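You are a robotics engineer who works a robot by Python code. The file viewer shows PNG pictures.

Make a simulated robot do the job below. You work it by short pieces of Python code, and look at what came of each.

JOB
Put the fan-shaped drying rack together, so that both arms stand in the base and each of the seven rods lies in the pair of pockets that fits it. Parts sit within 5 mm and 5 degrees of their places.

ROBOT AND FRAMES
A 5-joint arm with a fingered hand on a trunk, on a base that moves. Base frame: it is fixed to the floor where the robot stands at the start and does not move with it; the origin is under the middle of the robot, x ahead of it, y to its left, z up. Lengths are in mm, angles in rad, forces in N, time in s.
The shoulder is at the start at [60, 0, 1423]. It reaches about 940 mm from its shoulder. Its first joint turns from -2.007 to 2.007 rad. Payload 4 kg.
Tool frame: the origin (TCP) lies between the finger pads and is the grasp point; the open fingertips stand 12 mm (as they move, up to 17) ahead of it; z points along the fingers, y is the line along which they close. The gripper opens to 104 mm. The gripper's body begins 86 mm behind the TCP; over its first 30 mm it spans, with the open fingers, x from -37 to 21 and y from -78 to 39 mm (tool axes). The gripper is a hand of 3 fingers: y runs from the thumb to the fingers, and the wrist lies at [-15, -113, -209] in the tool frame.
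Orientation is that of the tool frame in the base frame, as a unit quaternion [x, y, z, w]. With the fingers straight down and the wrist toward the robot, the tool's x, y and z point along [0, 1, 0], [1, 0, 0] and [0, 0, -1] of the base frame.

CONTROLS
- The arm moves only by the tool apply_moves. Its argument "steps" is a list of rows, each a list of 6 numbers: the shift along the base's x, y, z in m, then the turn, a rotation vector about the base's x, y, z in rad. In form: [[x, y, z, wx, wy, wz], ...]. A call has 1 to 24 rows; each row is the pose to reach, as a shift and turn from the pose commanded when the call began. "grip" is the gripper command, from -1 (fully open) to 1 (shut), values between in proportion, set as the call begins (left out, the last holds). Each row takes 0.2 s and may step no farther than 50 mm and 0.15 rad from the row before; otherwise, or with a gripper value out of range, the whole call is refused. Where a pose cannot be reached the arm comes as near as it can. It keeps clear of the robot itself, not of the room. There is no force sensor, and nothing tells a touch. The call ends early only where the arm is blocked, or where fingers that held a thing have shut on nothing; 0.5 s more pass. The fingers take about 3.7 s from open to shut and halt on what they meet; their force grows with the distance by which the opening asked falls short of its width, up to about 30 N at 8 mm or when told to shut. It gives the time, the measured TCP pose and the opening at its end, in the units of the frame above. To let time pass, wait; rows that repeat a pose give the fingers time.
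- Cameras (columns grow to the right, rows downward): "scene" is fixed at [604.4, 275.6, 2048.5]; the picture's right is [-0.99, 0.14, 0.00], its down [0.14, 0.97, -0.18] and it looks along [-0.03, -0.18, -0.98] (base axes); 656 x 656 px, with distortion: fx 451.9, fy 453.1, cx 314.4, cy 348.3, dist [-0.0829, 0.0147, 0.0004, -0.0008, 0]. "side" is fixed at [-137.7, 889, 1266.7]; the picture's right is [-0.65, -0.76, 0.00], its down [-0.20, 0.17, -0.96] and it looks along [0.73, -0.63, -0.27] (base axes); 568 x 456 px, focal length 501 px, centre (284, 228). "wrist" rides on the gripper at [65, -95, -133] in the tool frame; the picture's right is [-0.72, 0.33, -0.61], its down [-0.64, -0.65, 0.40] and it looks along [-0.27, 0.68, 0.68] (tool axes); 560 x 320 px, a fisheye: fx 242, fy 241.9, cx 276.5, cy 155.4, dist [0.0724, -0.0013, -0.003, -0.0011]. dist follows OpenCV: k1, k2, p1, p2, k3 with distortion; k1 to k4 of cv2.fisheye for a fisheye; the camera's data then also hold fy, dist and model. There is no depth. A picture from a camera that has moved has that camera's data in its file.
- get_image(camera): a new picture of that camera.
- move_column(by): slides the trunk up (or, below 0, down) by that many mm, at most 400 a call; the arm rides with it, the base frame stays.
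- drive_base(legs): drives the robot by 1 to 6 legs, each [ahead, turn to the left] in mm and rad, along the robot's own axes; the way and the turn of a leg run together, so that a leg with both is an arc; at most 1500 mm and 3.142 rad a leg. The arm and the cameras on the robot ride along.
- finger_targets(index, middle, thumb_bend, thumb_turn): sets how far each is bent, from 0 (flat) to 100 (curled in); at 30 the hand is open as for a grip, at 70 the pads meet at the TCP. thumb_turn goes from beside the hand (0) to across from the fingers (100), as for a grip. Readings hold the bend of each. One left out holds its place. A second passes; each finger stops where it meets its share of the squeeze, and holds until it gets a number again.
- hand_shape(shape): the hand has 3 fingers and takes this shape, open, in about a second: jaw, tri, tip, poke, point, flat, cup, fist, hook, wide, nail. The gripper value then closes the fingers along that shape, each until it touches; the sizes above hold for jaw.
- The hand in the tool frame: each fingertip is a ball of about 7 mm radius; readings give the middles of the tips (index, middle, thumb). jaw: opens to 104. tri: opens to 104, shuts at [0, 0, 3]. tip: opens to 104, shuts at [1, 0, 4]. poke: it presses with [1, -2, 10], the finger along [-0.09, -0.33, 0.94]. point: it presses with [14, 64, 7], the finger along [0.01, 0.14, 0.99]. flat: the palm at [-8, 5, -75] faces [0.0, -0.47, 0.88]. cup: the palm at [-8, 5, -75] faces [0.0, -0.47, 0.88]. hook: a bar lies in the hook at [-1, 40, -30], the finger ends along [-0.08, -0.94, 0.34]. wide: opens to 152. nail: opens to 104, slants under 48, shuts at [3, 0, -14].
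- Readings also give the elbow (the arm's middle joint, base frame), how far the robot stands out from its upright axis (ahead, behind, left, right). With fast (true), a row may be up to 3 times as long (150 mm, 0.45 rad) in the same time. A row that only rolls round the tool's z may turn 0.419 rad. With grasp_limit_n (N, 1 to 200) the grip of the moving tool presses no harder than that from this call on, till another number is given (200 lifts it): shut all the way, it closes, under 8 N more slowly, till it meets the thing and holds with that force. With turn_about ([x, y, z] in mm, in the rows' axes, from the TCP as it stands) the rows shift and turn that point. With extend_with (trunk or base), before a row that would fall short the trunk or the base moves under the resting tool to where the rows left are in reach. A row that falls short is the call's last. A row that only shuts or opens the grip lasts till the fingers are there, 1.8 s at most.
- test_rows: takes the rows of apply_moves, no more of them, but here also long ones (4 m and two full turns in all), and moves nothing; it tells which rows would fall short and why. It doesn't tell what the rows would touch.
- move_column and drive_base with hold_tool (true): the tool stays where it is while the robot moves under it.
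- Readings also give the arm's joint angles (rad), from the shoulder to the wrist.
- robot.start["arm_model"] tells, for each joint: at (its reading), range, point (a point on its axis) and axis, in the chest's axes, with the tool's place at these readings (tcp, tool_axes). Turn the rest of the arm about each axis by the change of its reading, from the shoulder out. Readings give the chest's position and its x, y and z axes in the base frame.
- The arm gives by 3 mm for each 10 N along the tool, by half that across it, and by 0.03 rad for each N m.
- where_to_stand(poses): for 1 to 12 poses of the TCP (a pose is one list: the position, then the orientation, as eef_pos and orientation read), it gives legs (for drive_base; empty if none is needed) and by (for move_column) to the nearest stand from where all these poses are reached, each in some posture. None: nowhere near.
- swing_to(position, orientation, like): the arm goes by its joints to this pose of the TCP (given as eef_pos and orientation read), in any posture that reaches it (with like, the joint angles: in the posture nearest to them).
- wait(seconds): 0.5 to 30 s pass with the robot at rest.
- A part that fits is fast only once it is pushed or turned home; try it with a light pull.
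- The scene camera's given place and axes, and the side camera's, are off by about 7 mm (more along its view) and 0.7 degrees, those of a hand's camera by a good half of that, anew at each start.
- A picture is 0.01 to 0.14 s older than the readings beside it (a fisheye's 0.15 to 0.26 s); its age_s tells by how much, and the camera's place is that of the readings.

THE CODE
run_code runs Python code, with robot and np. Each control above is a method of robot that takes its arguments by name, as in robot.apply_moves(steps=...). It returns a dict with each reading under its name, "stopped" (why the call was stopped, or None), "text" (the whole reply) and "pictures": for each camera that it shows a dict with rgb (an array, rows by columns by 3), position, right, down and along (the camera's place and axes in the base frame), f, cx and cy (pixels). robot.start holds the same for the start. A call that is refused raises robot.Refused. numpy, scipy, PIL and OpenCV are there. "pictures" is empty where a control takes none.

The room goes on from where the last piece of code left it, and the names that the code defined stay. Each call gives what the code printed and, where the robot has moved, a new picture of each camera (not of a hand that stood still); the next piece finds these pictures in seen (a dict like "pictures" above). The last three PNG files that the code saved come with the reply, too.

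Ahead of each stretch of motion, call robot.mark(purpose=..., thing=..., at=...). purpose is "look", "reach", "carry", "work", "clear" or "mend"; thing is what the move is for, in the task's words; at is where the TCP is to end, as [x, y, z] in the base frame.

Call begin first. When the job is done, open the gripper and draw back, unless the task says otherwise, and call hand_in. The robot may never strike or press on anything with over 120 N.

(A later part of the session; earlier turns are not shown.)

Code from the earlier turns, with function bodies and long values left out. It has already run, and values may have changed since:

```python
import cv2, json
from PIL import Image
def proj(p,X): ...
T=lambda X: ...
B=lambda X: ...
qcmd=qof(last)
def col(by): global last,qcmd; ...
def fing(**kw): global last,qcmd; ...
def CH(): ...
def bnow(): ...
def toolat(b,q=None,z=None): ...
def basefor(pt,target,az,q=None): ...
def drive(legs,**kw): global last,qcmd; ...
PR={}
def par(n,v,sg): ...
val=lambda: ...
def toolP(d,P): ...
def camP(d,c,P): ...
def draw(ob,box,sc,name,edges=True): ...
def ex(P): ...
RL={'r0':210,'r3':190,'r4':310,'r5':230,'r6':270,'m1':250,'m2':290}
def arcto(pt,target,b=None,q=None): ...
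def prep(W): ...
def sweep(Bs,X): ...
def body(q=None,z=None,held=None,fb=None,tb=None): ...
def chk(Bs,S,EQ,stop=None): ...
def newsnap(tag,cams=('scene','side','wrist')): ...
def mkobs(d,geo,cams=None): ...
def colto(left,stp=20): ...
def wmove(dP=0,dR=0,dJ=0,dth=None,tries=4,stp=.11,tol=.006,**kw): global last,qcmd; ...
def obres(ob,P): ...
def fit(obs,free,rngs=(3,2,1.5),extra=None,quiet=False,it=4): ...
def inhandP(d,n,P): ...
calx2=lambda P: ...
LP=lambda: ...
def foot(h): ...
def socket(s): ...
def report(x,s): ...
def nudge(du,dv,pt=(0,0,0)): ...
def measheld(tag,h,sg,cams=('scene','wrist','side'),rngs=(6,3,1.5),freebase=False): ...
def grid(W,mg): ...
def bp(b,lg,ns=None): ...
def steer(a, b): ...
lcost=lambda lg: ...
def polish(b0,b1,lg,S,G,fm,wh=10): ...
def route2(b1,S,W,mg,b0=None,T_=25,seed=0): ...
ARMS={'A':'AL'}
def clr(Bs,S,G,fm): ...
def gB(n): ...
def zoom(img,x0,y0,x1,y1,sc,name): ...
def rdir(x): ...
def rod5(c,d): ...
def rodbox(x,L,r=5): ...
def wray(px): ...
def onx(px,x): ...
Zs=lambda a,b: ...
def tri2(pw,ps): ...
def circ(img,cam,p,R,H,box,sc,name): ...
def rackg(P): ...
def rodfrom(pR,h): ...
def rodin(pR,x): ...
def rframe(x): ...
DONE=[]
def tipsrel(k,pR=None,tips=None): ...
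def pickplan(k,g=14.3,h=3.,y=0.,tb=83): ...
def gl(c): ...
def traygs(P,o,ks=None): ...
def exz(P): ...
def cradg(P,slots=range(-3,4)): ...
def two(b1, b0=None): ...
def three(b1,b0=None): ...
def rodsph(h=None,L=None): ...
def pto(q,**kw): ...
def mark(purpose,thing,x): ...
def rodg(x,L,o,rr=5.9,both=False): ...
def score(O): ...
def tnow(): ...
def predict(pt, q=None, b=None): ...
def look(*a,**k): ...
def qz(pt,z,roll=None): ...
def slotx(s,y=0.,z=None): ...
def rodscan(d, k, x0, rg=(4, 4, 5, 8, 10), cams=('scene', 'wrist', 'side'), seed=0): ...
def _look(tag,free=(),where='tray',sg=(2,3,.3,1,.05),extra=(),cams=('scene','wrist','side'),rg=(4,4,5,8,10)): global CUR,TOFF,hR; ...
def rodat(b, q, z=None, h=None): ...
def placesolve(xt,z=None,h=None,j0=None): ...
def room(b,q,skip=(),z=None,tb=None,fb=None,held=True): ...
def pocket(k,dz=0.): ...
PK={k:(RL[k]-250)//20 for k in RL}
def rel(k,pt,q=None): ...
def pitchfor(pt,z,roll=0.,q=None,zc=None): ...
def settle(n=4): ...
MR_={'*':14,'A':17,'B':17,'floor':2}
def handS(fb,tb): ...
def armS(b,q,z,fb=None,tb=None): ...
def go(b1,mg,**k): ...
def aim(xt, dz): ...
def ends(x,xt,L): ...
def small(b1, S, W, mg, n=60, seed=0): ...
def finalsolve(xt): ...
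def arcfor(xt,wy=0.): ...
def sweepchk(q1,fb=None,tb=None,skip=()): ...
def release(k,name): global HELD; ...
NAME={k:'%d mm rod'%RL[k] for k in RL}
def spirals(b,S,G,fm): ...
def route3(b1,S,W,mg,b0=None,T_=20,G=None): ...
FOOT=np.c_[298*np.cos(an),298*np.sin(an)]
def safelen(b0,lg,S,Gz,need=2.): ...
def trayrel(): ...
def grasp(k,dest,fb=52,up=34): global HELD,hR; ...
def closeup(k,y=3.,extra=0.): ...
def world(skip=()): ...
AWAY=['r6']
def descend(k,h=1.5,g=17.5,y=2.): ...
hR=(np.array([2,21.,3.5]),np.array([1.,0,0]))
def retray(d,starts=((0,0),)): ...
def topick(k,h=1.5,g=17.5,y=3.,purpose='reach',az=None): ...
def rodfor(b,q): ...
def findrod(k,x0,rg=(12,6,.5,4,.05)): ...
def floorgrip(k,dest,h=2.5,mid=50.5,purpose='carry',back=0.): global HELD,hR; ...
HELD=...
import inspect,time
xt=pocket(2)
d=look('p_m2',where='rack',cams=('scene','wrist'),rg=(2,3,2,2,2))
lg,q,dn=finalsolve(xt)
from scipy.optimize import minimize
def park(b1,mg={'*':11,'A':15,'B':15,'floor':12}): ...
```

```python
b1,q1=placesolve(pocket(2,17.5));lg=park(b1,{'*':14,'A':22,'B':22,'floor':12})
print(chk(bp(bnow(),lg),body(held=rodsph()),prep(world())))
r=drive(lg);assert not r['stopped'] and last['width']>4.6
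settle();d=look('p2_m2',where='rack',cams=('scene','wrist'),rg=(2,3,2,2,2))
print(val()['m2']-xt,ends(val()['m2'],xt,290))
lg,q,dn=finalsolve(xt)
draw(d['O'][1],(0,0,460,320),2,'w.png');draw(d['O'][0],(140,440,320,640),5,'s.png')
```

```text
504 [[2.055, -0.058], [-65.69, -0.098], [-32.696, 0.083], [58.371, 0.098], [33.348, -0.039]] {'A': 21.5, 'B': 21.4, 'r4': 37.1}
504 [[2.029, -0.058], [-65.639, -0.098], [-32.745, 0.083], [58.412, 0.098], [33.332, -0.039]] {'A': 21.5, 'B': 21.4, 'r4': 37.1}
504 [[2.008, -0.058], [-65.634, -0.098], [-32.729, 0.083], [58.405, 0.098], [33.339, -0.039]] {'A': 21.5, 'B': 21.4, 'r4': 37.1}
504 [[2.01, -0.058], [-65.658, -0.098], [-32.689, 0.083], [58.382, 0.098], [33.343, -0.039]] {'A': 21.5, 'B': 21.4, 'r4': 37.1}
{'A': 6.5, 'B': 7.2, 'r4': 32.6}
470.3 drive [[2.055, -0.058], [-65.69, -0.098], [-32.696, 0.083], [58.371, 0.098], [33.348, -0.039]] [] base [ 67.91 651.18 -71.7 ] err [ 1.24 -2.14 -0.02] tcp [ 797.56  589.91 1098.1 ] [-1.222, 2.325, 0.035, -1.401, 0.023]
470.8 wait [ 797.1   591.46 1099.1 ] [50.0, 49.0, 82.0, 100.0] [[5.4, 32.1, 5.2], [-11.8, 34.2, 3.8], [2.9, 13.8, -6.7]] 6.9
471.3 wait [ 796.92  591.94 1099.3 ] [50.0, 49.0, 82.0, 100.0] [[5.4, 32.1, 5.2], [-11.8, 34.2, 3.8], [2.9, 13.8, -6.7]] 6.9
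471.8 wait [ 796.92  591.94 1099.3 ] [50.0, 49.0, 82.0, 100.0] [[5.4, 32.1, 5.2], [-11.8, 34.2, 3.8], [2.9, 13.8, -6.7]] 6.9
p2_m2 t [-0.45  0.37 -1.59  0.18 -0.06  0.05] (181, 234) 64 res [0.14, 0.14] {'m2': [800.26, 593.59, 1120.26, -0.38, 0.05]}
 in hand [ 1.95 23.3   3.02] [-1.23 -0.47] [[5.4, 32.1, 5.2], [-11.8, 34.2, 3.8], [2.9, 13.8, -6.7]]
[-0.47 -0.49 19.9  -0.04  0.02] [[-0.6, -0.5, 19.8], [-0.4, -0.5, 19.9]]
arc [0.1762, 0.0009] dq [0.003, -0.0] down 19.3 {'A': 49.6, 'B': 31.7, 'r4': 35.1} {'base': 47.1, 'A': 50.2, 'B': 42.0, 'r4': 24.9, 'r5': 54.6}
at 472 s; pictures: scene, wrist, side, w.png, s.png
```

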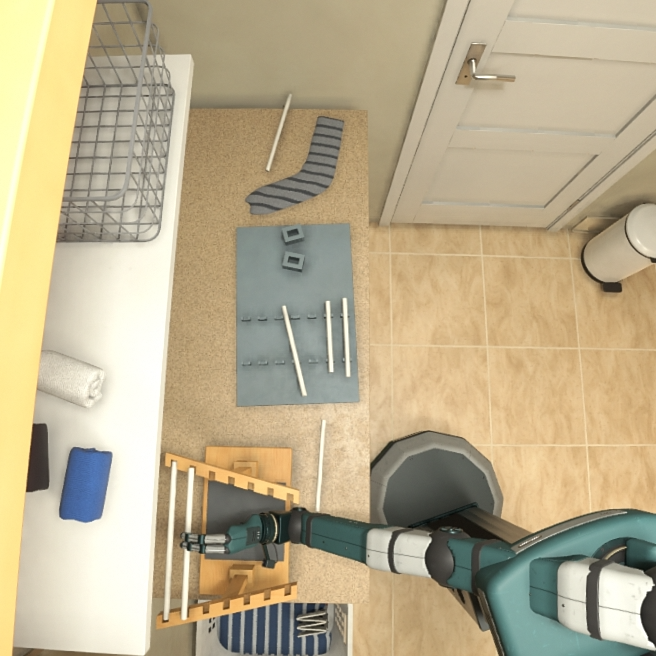

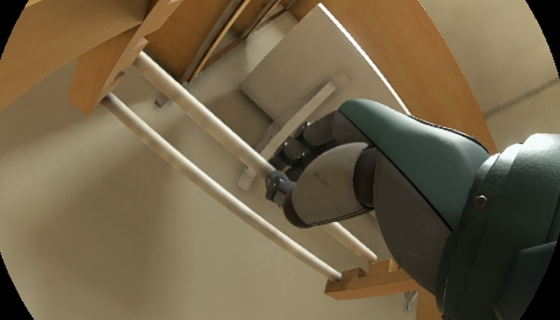

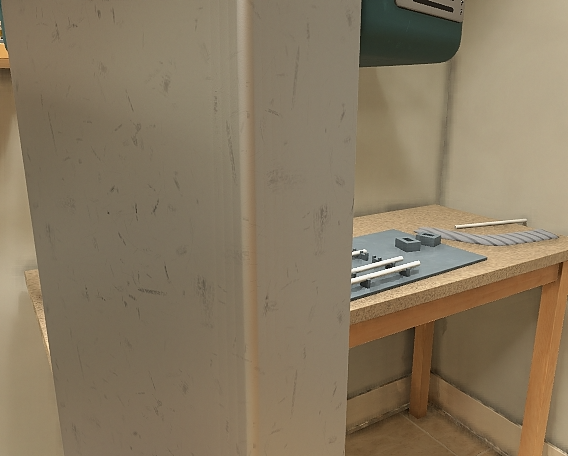

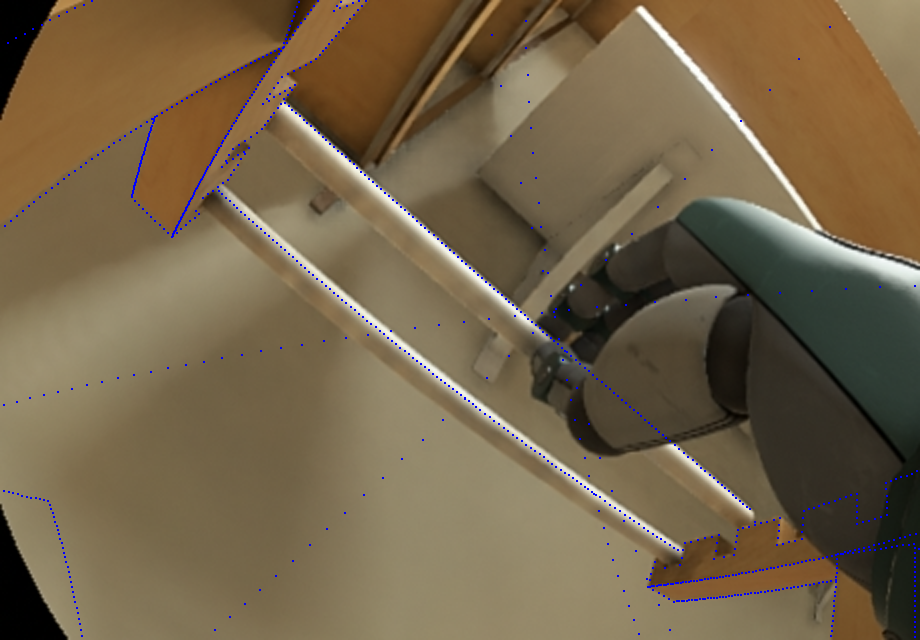

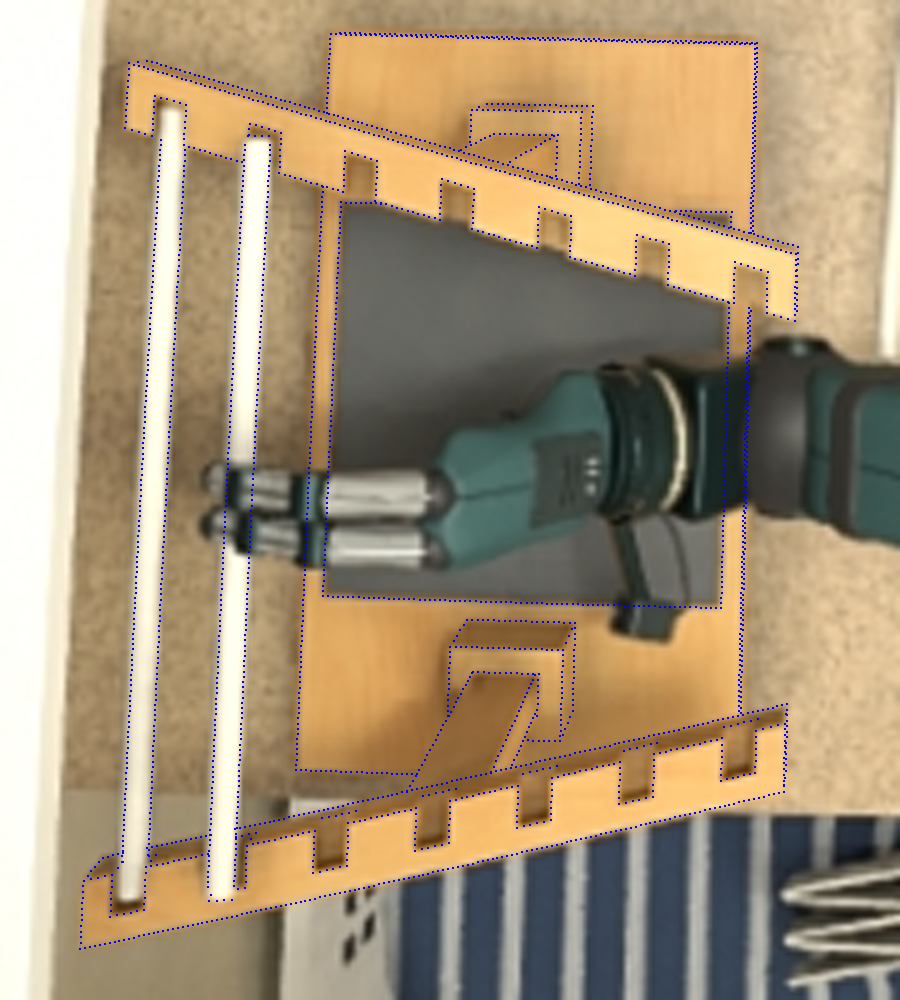

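```python
col(-18.5);settle();d=look('p3_m2',where='rack',cams=('scene','wrist'),rg=(2,3,4,2,4))
print(val()['m2']-xt,ends(val()['m2'],xt,290))
draw(d['O'][1],(0,0,460,320),2,'w.png');draw(d['O'][0],(140,440,320,640),5,'s.png')
```

```text
472.7 col -18.5 ok [] [-1.222, 2.327, 0.031, -1.401, 0.023] z 1080.8 -18.5 18.0
473.2 wait [ 796.97  591.64 1080.7 ] [50.0, 49.0, 82.0, 100.0] [[5.4, 32.1, 5.2], [-11.8, 34.2, 3.8], [2.9, 13.8, -6.7]] 6.9
p3_m2 t [-0.42  0.42 -1.5   0.02 -0.14  0.04] (137, 196) 60 res [0.14, 0.15] {'m2': [800.24, 593.4, 1102.16, -0.38, -0.07]}
 in hand [ 1.64 23.41  3.09] [-1.19 -0.46] [[5.4, 32.1, 5.2], [-11.8, 34.2, 3.8], [2.9, 13.8, -6.7]]
[-0.49 -0.68  1.8  -0.04 -0.1 ] [[-0.6, -0.7, 2.1], [-0.4, -0.7, 1.5]]
at 473 s; pictures: scene, wrist, side, w.png, s.png
```

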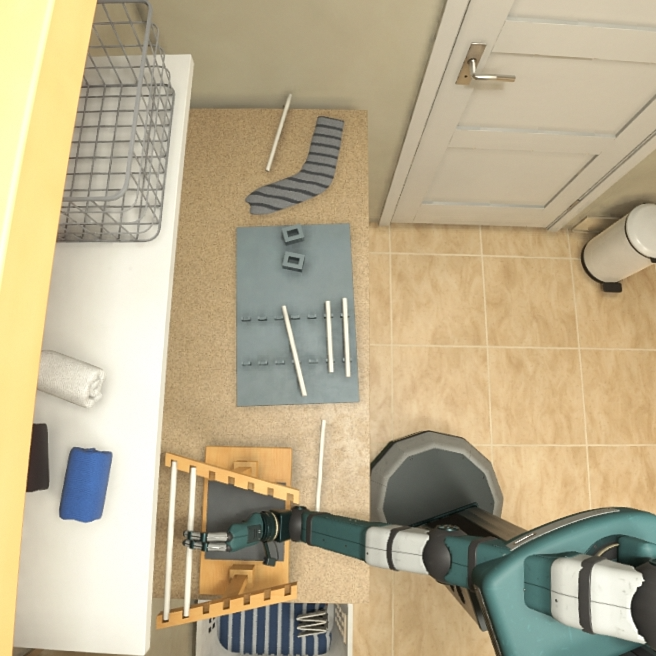

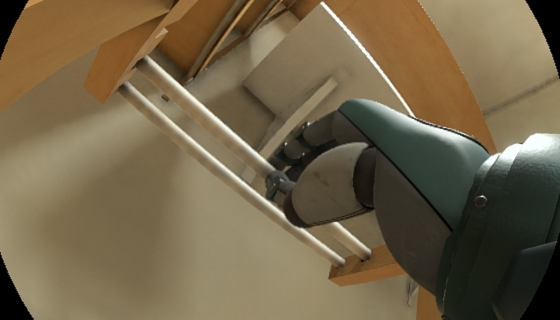

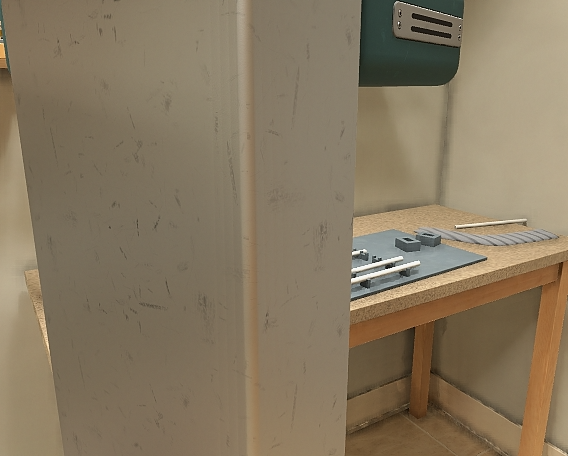

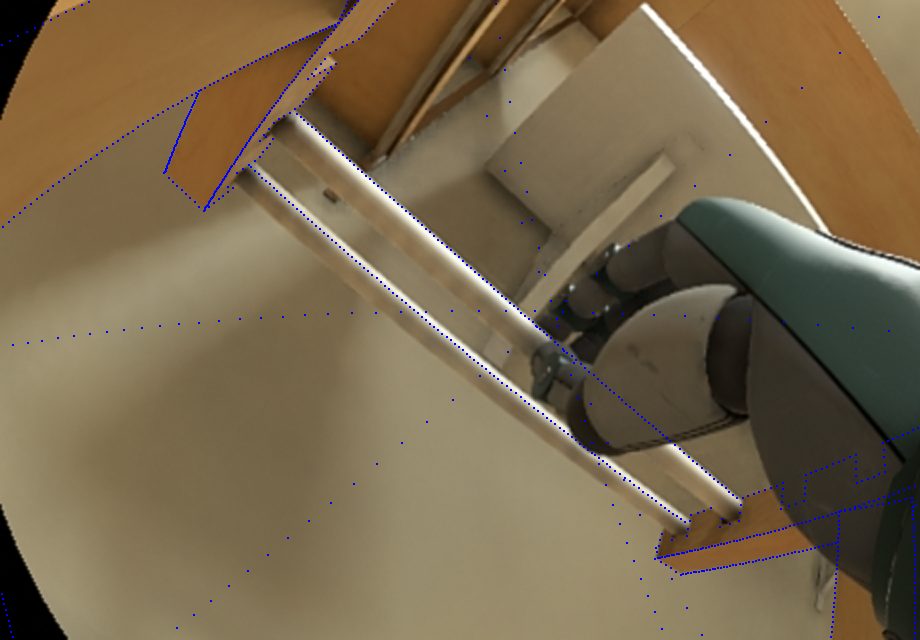

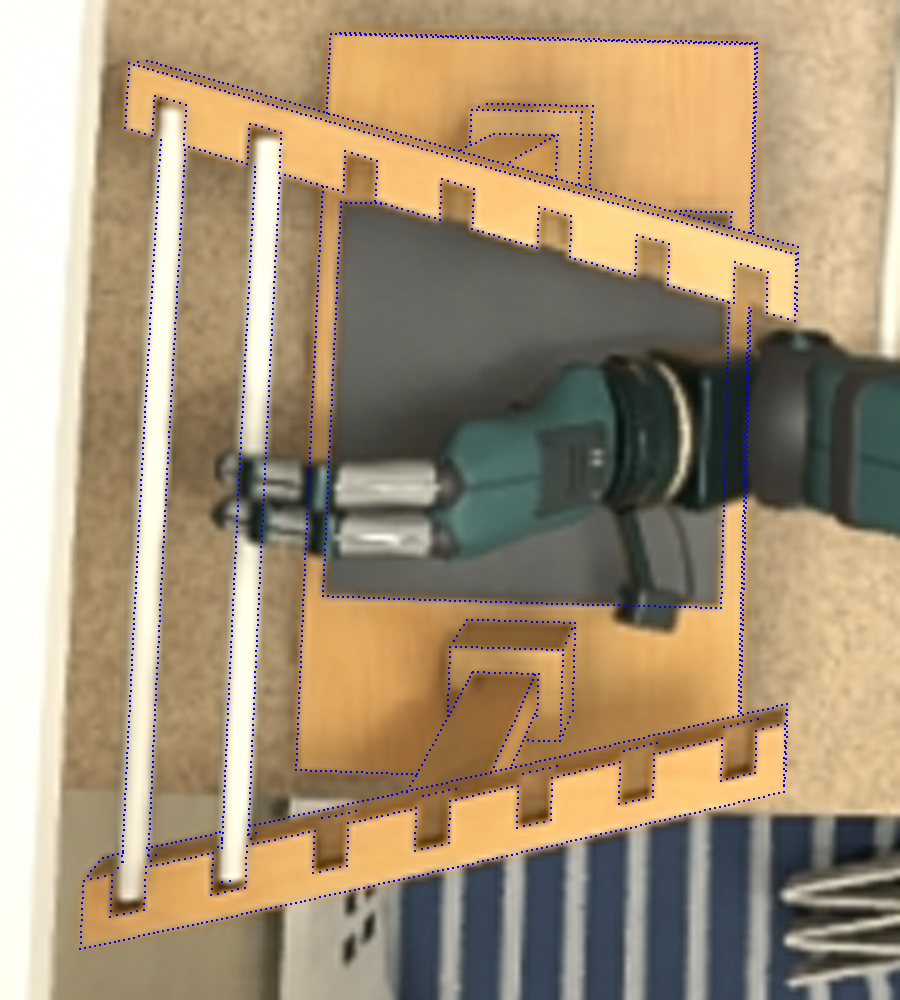

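```python
def release(k,name):
    global HELD
    mark('clear',name,T(last['eef_pos'])-[62,0,0])
    fing(index=41,middle=41,thumb_bend=70)
    HELD=None;DONE.append(k);x=val()[k].copy();x[2:]=pocket(PK[k])[2:];par(k,x,[2,3,1,1,1]);settle()
    if k in AWAY: AWAY.remove(k)
    d=look('R'+k,[k],'rack',sg=(2,3,2,1,1),cams=('scene','wrist'));print('ends',ends(val()[k],pocket(PK[k]),RL[k]),tipsrel(k,tnow()))
    draw(d['O'][1],(0,0,460,320),2,'w.png');zoom(d['scene']['rgb'],140,440,320,640,5,'s.png');return d
d=release('m2',NAME['m2'])
p,R=toolat(bnow())
for back in (30,45,62):
    lg=arcto([0,0,0],p[:2]+[-back,0]);b=bp(bnow(),lg)[-1];print(back,lg,chk(bp(bnow(),lg),body(),prep(world())))
    zt=CH()[0][2]+18;q=pitchfor([0,0,0],950.,zc=zt);o={}
    for t in np.linspace(0,1,25):
        for k,v in room(b,qcmd+t*(q-qcmd),z=zt).items(): o[k]=min(v,o.get(k,99))
    print(o)
```

```text
474.4 fing {'index': 41, 'middle': 41, 'thumb_bend': 70} None [41.0, 41.0, 72.0, 100.0] [[6.3, 45.7, 3.9], [-10.7, 44.5, 4.1], [-1.7, -7.7, 3.0]] 38.9
474.9 wait [ 796.97  591.64 1080.7 ] [41.0, 41.0, 72.0, 100.0] [[6.3, 45.7, 3.9], [-10.7, 44.5, 4.1], [-1.7, -7.7, 3.0]] 38.8
Rm2 t [-1.27  0.08 -1.11 -0.15 -0.23 -0.11] (201, 255) 0 res [0.17, 0.15] {'m2': [801.48, 593.41, 1101.4, 0.01, -0.12]}
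ends [[1.6, -0.7, 1.4], [-0.2, -0.7, 0.7]] [[ -0.6    3.9   23.46]
 [ -0.74 -13.07  21.93]
 [ -3.12  -3.04 -30.03]]
30 [[-75.62602425550395, -0.1004150333187941]] {'base': 48.9, 'A': 50.2, 'B': 41.1, 'r4': 32.1, 'r5': 56.4, 'm2': 10.7}
{'A': 46.2, 'B': 53.7, 'r4': 25.3, 'm2': -9.0, 'base': 51.4}
45 [[-113.06761131489975, -0.15172077027416397]] {'base': 48.9, 'A': 50.2, 'B': 41.1, 'r4': 32.1, 'r5': 56.4, 'm2': 10.7}
{'A': 41.1, 'B': 57.5, 'm2': 4.1, 'r4': 38.0, 'base': 51.4}
62 [[-155.10883011403192, -0.21066497231104145]] {'base': 48.9, 'A': 46.3, 'B': 41.1, 'r4': 32.1, 'r5': 56.4, 'm2': 10.7}
{'A': 34.2, 'm2': 19.0, 'r4': 52.9, 'base': 51.4}
at 475 s; pictures: scene, wrist, side, w.png, s.png
```

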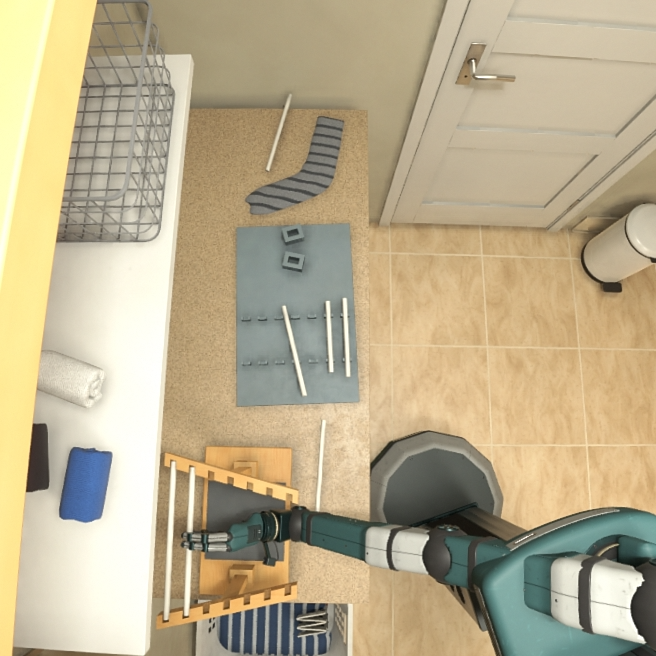

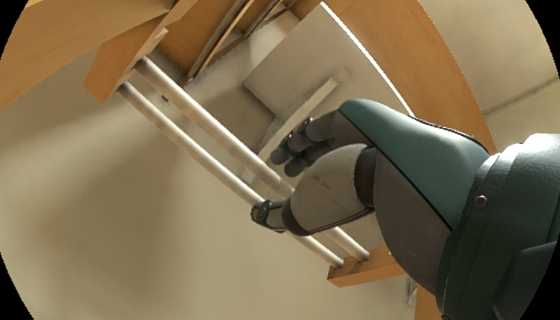

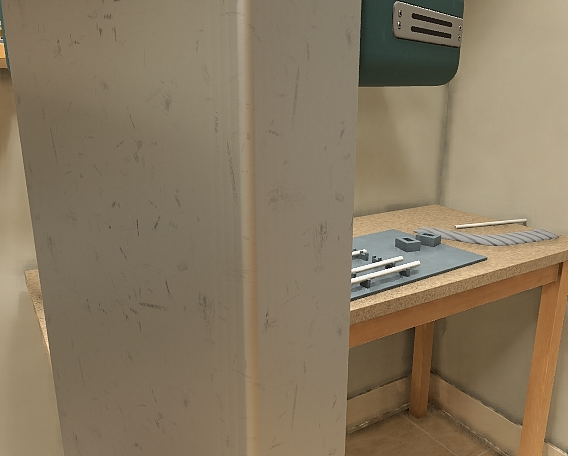

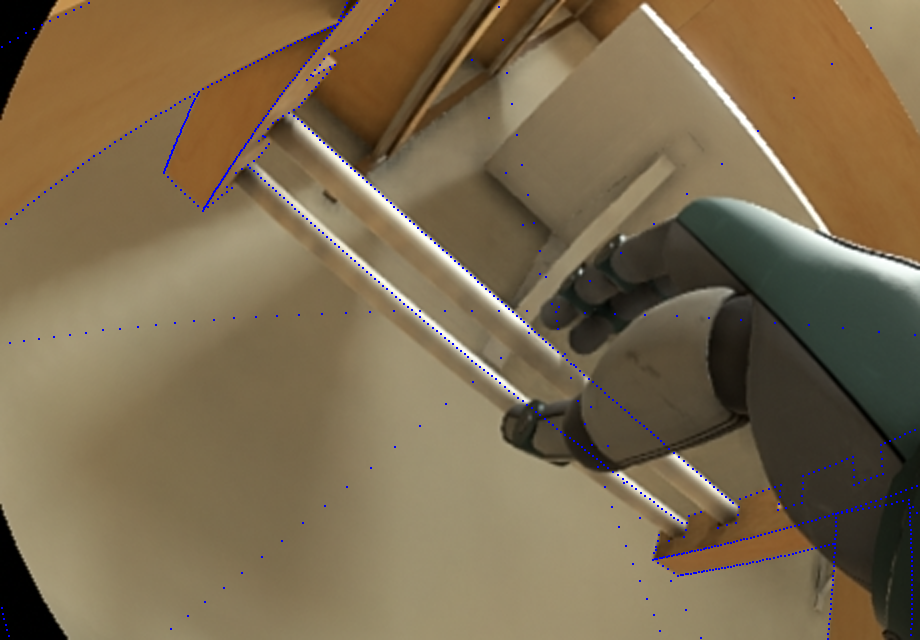

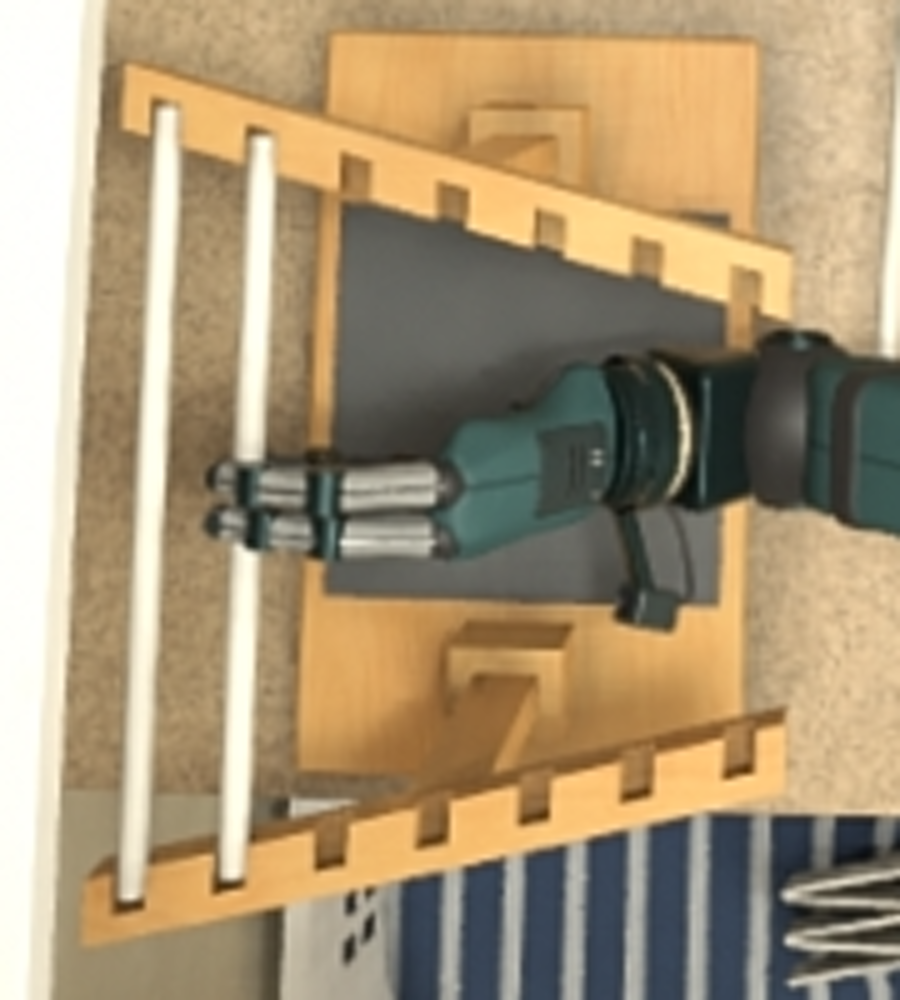

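```python
def retreat(k,back=62,z=950.):
    p,R=toolat(bnow());lg=arcto([0,0,0],p[:2]+[-back,0]);c=chk(bp(bnow(),lg),body(),prep(world()));print(c);assert min(c.values())>4
    r=drive(lg);assert not r['stopped'];colto(0,19)
    q=pitchfor([0,0,0],z);c=sweepchk(q);print(c);assert min(c.values())>9
    pto(q,stp=.12)
retreat('m2')
settle();d=newsnap('k2')
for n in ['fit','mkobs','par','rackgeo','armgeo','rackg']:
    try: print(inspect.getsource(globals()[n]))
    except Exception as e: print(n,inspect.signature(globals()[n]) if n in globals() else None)
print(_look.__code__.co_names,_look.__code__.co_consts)
print(PR['AL'],PR['BR'],ARMS)
```

```text
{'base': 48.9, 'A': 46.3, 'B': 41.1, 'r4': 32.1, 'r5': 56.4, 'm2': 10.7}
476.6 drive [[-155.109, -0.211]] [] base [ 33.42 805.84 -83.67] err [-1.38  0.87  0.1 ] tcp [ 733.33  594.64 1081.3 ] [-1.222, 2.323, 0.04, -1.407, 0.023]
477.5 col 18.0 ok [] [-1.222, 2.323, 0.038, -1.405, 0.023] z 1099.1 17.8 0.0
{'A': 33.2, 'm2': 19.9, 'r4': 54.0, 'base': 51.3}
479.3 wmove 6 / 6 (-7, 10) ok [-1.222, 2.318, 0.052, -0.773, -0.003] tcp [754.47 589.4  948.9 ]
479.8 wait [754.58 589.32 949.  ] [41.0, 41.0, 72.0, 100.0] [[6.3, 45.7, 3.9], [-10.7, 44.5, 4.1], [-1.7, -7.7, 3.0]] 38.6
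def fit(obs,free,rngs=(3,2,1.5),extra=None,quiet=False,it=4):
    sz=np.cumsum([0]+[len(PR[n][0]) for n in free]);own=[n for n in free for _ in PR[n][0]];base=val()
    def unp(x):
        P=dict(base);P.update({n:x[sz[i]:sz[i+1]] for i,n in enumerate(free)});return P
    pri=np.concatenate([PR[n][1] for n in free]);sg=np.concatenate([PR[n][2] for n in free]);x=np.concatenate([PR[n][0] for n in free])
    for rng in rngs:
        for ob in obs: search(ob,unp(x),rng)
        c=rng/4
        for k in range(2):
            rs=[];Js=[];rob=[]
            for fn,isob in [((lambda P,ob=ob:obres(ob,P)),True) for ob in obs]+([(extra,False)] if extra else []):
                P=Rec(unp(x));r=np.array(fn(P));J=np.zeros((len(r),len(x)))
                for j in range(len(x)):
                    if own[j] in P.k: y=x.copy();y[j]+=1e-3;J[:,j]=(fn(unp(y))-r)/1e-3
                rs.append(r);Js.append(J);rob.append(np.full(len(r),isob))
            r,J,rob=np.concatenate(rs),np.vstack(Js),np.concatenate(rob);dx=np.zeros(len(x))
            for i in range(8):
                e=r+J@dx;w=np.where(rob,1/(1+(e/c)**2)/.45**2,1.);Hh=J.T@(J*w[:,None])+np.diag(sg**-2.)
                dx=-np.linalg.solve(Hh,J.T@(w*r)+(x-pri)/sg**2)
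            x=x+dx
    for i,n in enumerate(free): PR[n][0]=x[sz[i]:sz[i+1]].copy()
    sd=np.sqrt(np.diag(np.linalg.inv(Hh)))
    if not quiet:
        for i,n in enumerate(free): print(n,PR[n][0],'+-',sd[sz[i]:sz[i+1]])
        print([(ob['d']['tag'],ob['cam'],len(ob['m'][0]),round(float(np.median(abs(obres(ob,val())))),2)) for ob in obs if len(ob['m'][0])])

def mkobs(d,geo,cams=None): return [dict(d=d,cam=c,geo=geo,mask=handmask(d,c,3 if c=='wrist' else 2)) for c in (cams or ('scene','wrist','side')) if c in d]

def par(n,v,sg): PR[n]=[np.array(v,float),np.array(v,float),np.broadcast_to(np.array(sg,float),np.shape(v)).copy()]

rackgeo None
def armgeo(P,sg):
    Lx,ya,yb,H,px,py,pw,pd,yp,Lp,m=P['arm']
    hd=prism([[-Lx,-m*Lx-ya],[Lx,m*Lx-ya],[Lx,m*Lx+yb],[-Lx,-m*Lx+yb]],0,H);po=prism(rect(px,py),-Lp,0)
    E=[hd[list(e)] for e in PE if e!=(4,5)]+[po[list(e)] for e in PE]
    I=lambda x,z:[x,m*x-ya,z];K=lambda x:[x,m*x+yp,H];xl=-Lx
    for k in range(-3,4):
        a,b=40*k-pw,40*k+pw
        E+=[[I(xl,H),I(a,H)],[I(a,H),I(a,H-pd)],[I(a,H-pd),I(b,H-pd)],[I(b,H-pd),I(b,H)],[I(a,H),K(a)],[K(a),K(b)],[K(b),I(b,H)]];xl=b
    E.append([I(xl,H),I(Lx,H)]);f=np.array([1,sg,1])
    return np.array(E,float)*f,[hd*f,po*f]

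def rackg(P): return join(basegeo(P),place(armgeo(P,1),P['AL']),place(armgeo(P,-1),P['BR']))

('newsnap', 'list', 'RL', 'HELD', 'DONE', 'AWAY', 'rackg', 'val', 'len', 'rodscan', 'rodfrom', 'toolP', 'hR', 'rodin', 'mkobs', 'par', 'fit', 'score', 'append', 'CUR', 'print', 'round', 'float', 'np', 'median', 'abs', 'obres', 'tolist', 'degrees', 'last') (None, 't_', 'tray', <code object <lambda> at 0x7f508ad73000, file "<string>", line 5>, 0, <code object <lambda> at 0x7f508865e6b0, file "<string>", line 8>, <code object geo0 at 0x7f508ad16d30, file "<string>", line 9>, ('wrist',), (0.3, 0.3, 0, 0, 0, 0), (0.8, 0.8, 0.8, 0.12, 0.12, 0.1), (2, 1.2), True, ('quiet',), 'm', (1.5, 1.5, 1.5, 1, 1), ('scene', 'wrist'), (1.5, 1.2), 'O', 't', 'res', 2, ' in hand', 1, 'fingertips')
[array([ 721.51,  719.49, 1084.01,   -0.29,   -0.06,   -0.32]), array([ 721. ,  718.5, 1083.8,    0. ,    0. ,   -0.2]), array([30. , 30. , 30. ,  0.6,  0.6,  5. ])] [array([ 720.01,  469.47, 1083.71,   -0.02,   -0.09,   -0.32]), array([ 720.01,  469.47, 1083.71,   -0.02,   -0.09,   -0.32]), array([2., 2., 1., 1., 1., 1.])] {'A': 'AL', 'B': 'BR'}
at 480 s; pictures: scene, wrist, side
```

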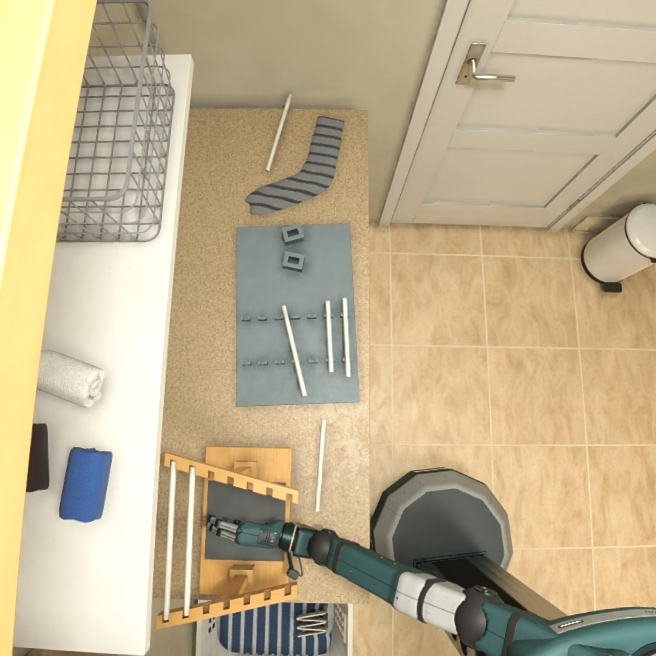

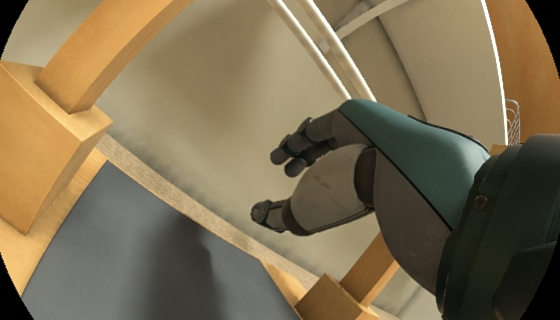

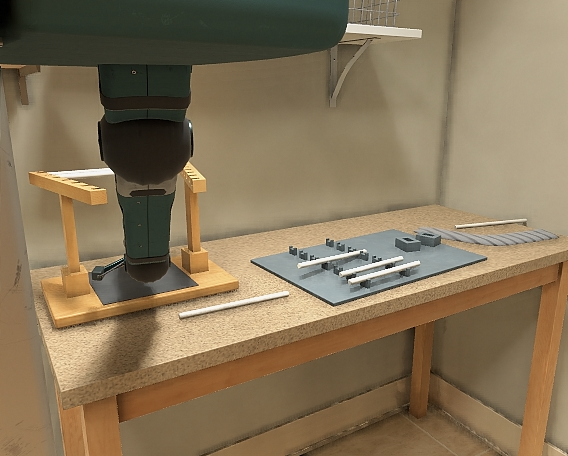

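```python
ARM0={n:val()[n].copy() for n in ('AL','BR')}
def rearm(d,cams=('scene',)):
    P0=val()
    for n in ('AL','BR'): par(n,P0[n],[2,2,.05,.02,.02,.5])
    def g(P,o):
        a=rackg(P);return a[0],a[1]+[rodbox(pocket(PK[k],-2),RL[k]+3,7.5) for k in DONE]+([rodbox(rodfrom(toolP(d,P),hR),RL[HELD]+6,9)] if HELD else [])
    O=mkobs(d,g,cams);fit(O,['AL','BR'],(2,1.5,1.2),quiet=True)
    for n in ('AL','BR'): print(n,val()[n]-ARM0[n])
    for k in DONE: par(k,pocket(PK[k],-2),[1,1,1,.5,.5])
    return O
O=rearm(d);draw(O[0],(140,440,320,640),5,'s.png')
findrod('r6',val()['r6'])
zoom(d['scene']['rgb'],220,70,380,230,6,'a.png');zoom(d['side']['rgb'],400,190,568,270,7,'b.png')
```

```text
AL [-0.16  0.08 -0.    0.    0.   -0.06]
BR [ 1.91  0.05 -0.    0.    0.   -0.04]
r6 [ 667.4  -501.13  868.6   -12.93   -0.  ] 35
at 480 s; pictures: s.png, a.png, b.png
```

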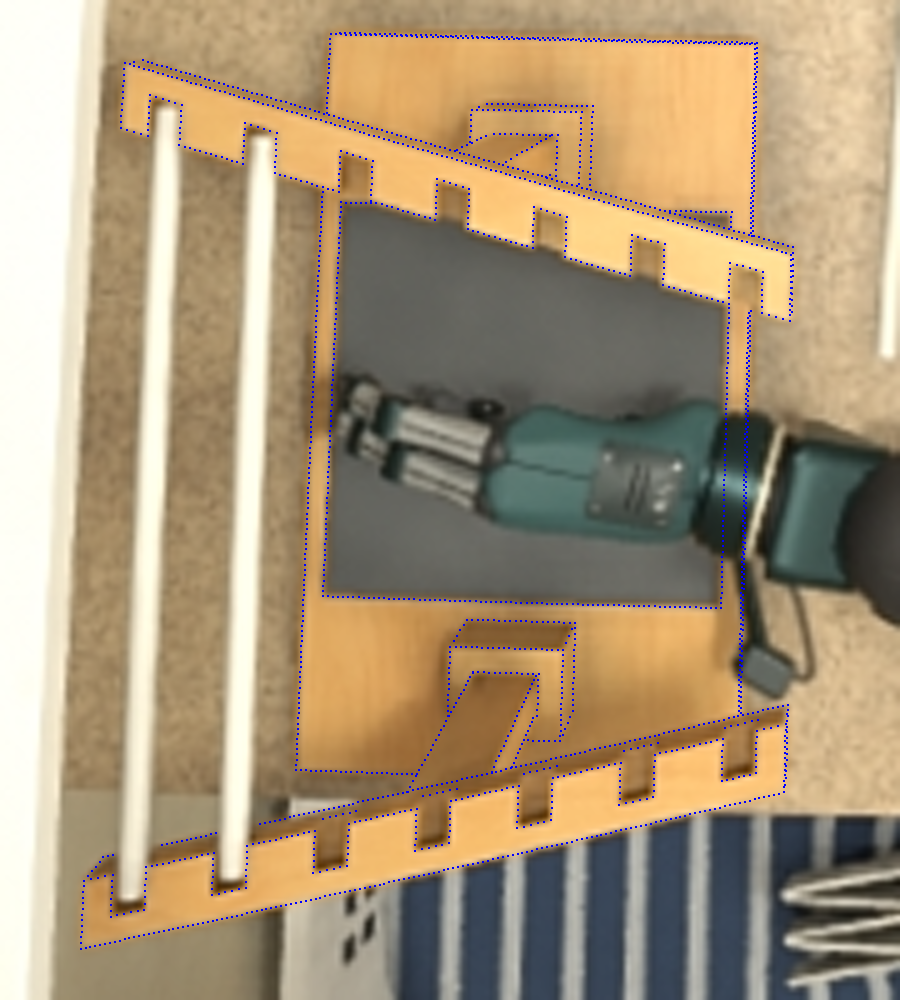

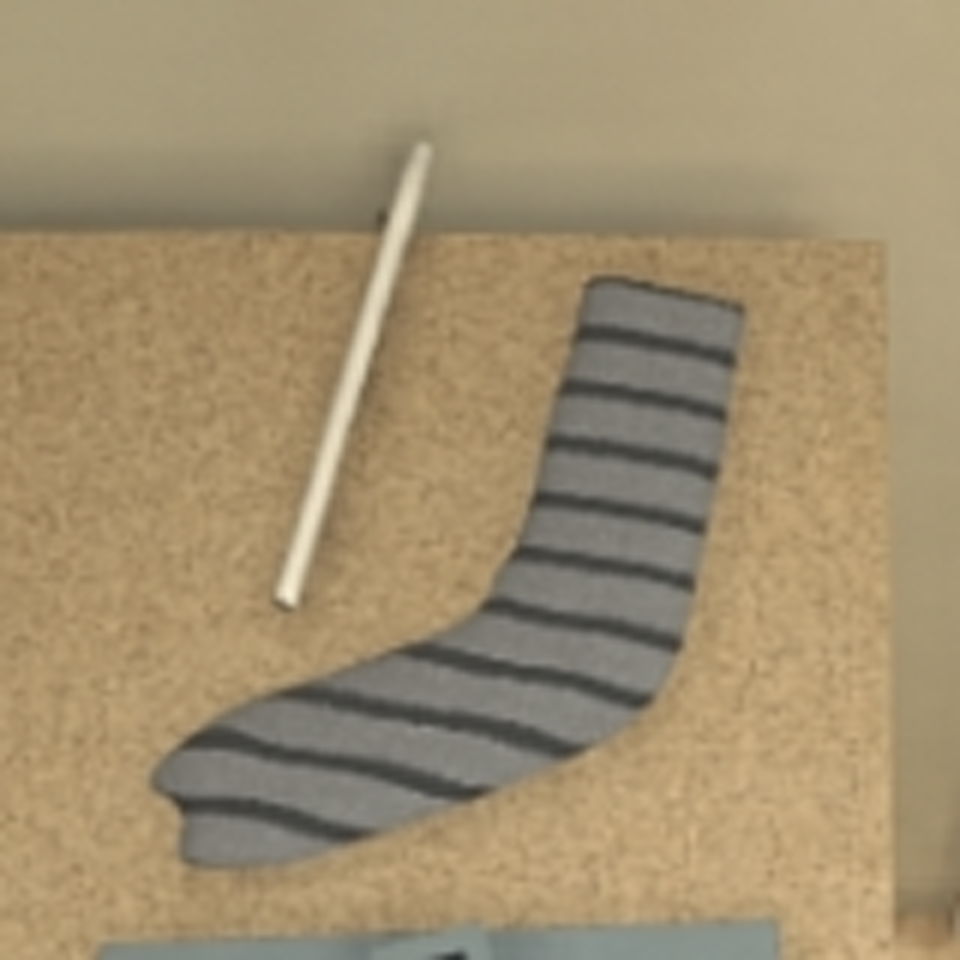

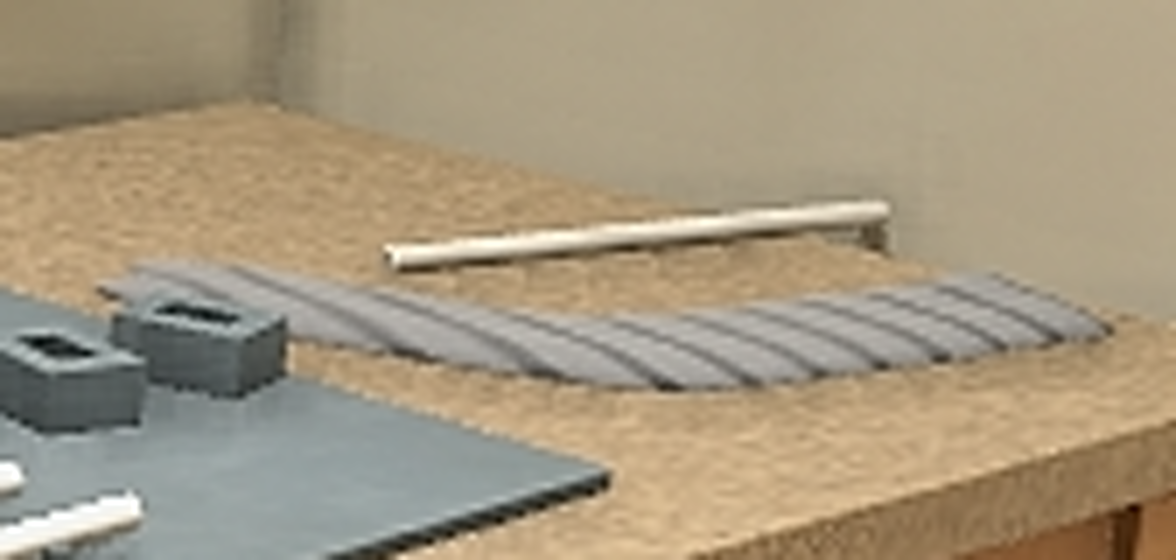

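```python
print(FOOT.min(0),FOOT.max(0))
par('r6',[667.8,-499,869.3,-12.93,0],[3,3,.1,1,.02])
x=val()['r6']
for az in (-13.5,-16,-18,-20,-22):
    qp,t,tg=pickplan('r6',g=15,h=2.6,y=6);b=basefor(t,tg,az,qp);print(az,b,sweep(b[None],FOOT)[:,1].min().round(),room(b,qp,tb=83,fb=41))
for k in ['r6','m1','r5','r0','r3']:
  for off in (-8,0,8):
    h=(np.array([2.-off,23,3]),np.array([1,-.02,0]));xt_=pocket(PK[k],26)
    b1,q1=placesolve(xt_,h=h);print(k,off,b1,room(b1,q1,tb=82,fb=50),room(b1,q1,z=CH()[0][2]-26,tb=70,fb=41))
im=d['scene']['rgb'].copy();cam=camP(d,'scene',val())
qp,t,tg=pickplan('r6',g=15,h=2.6,y=6);b=basefor(t,tg,-18,qp);F=sweep(b[None],FOOT)
for z in (0,250):
    for u,v in proj(cam,B(np.c_[F[:,:2],np.full(len(F),z)])): cv2.circle(im,(int(u),int(v)),1,(255,0,0),-1)
for u,v in proj(cam,B(np.c_[np.linspace(-400,400,40),np.full(40,-570),np.zeros(40)])): cv2.circle(im,(int(u),int(v)),1,(0,0,255),-1)
zoom(im,300,0,656,400,3,'a.png')
```

```text
[-297.58 -297.89] [298.   297.89]
-13.5 [ -43.37 -284.88  -83.52] -583.0 {'floor': 7.1, 'table': 0.3, 'r6': 1.6, 'sock': 19.2}
-16 [ -33.76 -254.63  -86.02] -552.0 {'floor': 37.6, 'table': 0.3, 'r6': 1.6, 'sock': 19.2}
-18 [ -25.14 -230.75  -88.02] -529.0 {'table': 0.3, 'r6': 1.6, 'sock': 19.3}
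-20 [ -15.68 -207.19  -90.02] -505.0 {'table': 0.3, 'r6': 1.6, 'sock': 19.4}
-22 [  -5.41 -183.97  -92.02] -482.0 {'table': 0.3, 'r6': 1.6, 'sock': 19.6}
r6 -8 [ 34.58 634.86 -70.8 ] {'B': 33.8, 'm2': 33.4} {'table': 55.2, 'base': 55.1, 'B': 50.8, 'r5': 46.9, 'm2': 30.9}
r6 0 [ 34.68 642.87 -70.8 ] {'B': 39.1, 'm2': 33.4} {'table': 55.2, 'base': 55.1, 'B': 55.9, 'r5': 46.9, 'm2': 31.0}
r6 8 [ 34.77 650.88 -70.8 ] {'A': 57.7, 'B': 44.4, 'm2': 33.4} {'table': 55.2, 'base': 55.1, 'r5': 46.9, 'm2': 31.1}
m1 -8 [ -5.45 634.85 -70.78] {'B': 26.5} {'table': 55.2, 'B': 44.9, 'r5': 46.9}
m1 0 [ -5.36 642.85 -70.78] {'A': 59.2, 'B': 32.4} {'table': 55.2, 'B': 49.6, 'r5': 46.9}
m1 8 [ -5.26 650.86 -70.78] {'A': 52.0, 'B': 38.5} {'table': 55.2, 'A': 55.3, 'B': 54.6, 'r5': 46.9}
r5 -8 [-45.48 634.78 -70.75] {'A': 58.4, 'B': 34.1} {'table': 55.2, 'B': 36.9}
r5 0 [-45.4  642.78 -70.76] {'A': 50.9, 'B': 38.5} {'table': 55.2, 'A': 53.5, 'B': 44.3}
r5 8 [-45.31 650.79 -70.76] {'A': 43.3, 'B': 43.3} {'table': 55.2, 'A': 46.0, 'B': 51.7}
r0 -8 [-85.52 634.65 -70.72] {'A': 59.0, 'B': 37.8} {'table': 55.2, 'A': 58.1, 'B': 34.9}
r0 0 [-85.44 642.66 -70.73] {'A': 52.1, 'B': 44.1} {'table': 55.2, 'A': 51.0, 'B': 41.8}
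r0 8 [-85.35 650.66 -70.73] {'A': 45.3, 'B': 50.7} {'table': 55.2, 'A': 43.9, 'B': 48.8}
r3 -8 [-125.56  634.44  -70.69] {'B': 53.8} {'table': 56.2, 'B': 43.1}
r3 0 [-125.48  642.45  -70.69] {'A': 57.3, 'B': 59.1} {'table': 56.2, 'B': 49.2}
r3 8 [-125.41  650.45  -70.69] {'A': 51.4} {'table': 56.1, 'A': 53.8, 'B': 55.6}
at 480 s; pictures: a.png
```

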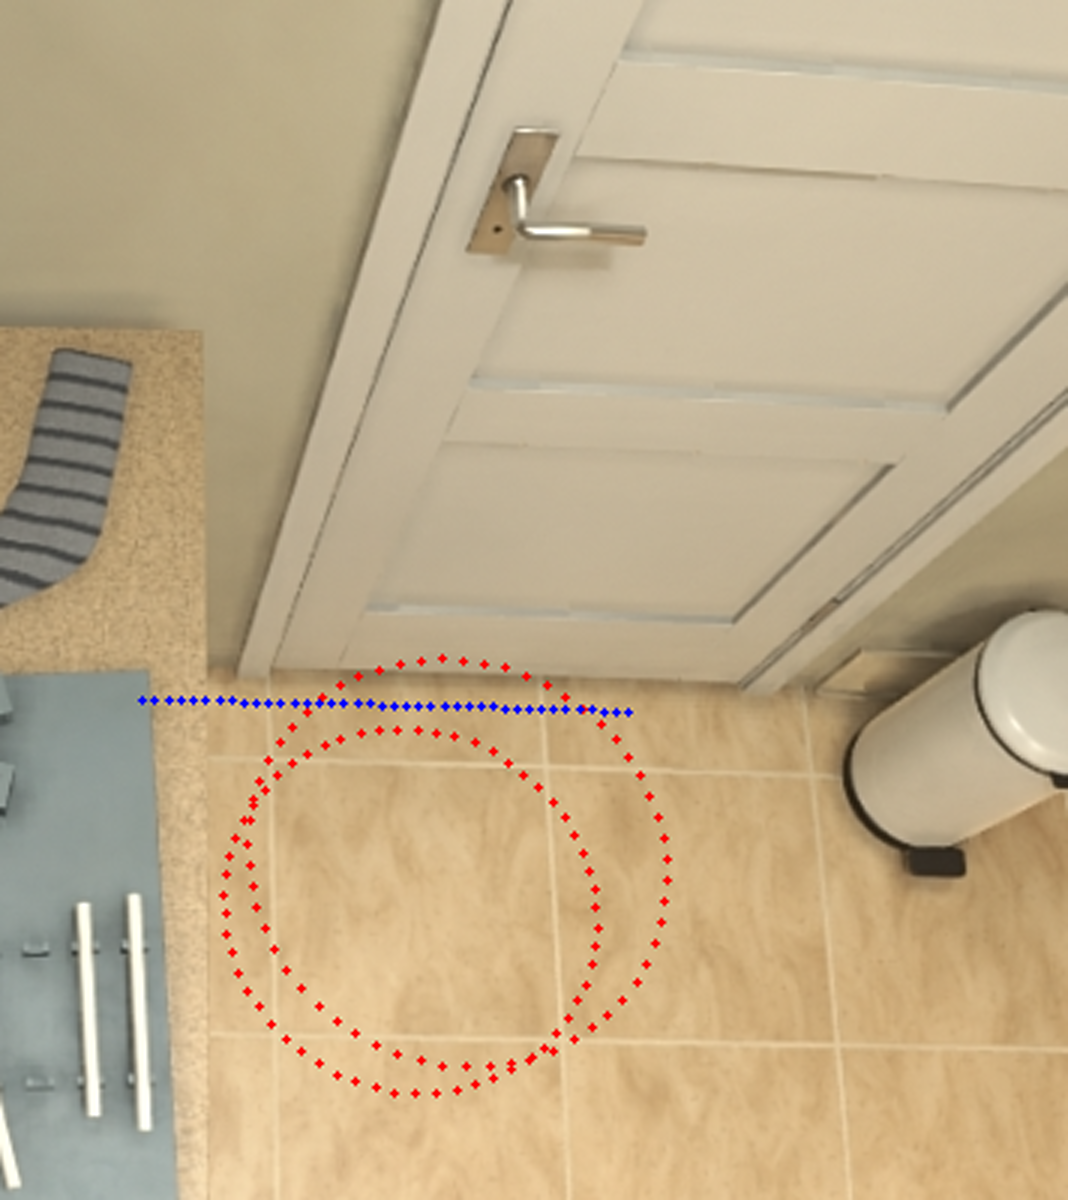

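```python
W=world()
for k,L in W.items(): print(k,len(L),[ (np.array(a).min(0).round().tolist(),np.array(a).max(0).round().tolist()) for a in L[:4]])
qp,t,tg=pickplan('r6',g=16,h=6.5,y=8);b6=basefor(t,tg,-16.3,qp);print(b6)
S=body(tb=83,fb=41);lg=route3(b6,S,W,MR_,T_=40)
Bs=bp(bnow(),lg);print(chk(Bs,S,prep(W)))
def showpath(Bs,name='a.png',pt=(0,0,0)):
    d=newsnap('x',('scene',));im=d['scene']['rgb'].copy();cam=camP(d,'scene',val())
    H=np.array([toolat(b)[0] for b in Bs])
    for u,v in proj(cam,B(H)): cv2.circle(im,(int(u),int(v)),1,(255,0,0),-1)
    for u,v in proj(cam,B(np.c_[Bs[:,:2],0*Bs[:,0]])): cv2.circle(im,(int(u),int(v)),1,(0,0,255),-1)
    Image.fromarray(im).save(name);print(Bs.min(0),Bs.max(0))
showpath(Bs)
```

```text
table 1 [([406.0, -580.0, 830.0], [1006.0, 800.0, 864.0])]
tray 1 [([435.0, -204.0, 862.0], [782.0, 314.0, 868.0])]
crad 42 [([463.0, 64.0, 868.0], [488.0, 73.0, 882.0]), ([463.0, 64.0, 868.0], [469.0, 73.0, 888.0]), ([482.0, 65.0, 868.0], [488.0, 73.0, 888.0]), ([457.0, 184.0, 868.0], [482.0, 193.0, 882.0])]
base 3 [([611.0, 416.0, 864.0], [829.0, 773.0, 884.0]), ([693.0, 449.0, 884.0], [746.0, 491.0, 929.0]), ([694.0, 698.0, 884.0], [748.0, 740.0, 929.0])]
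stands 2 [([583.0, -104.0, 868.0], [642.0, -55.0, 892.0]), ([586.0, -186.0, 868.0], [648.0, -133.0, 892.0])]
A 2 [([583.0, 673.0, 1084.0], [860.0, 766.0, 1108.0]), ([706.0, 709.0, 886.0], [737.0, 729.0, 1084.0])]
B 2 [([584.0, 421.0, 1083.0], [860.0, 518.0, 1108.0]), ([707.0, 460.0, 886.0], [737.0, 479.0, 1084.0])]
r0 1 [([460.0, 23.0, 883.0], [483.0, 233.0, 895.0])]
r3 1 [([505.0, 32.0, 883.0], [528.0, 222.0, 895.0])]
r4 1 [([836.0, 439.0, 1092.0], [848.0, 749.0, 1104.0])]
r5 1 [([522.0, 343.0, 863.0], [548.0, 573.0, 875.0])]
r6 1 [([632.0, -632.0, 863.0], [704.0, -366.0, 875.0])]
m1 1 [([574.0, 42.0, 868.0], [642.0, 288.0, 905.0])]
m2 1 [([795.0, 449.0, 1092.0], [808.0, 739.0, 1104.0])]
shelf 2 [([760.0, -240.0, 1395.0], [1050.0, 725.0, 1430.0]), ([780.0, 690.0, 1270.0], [1050.0, 1500.0, 1335.0])]
wall 2 [([-600.0, -800.0, 0.0], [1100.0, -627.0, 2000.0]), ([1000.0, -800.0, 0.0], [1200.0, 1500.0, 2000.0])]
door 2 [([150.0, -700.0, 0.0], [290.0, -600.0, 2000.0]), ([0.0, -700.0, 920.0], [175.0, -545.0, 1140.0])]
sock 2 [([473.0, -553.0, 860.0], [607.0, -310.0, 875.0]), ([505.0, -362.0, 860.0], [762.0, -220.0, 875.0])]
[ -35.13 -248.25  -86.32]
route 1528 [[-148.3, -0.33], [230.15, 0.08], [977.83, 0.2]] 1
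{'floor': 44.0, 'crad': 47.0, 'base': 40.9, 'stands': 55.6, 'A': 58.7, 'B': 17.9, 'r0': 42.9, 'r3': 42.9, 'm1': 42.7}
[ -45.15 -248.25 -102.44] [ 41.17 953.75 -83.66]
at 480 s; pictures: a.png
```

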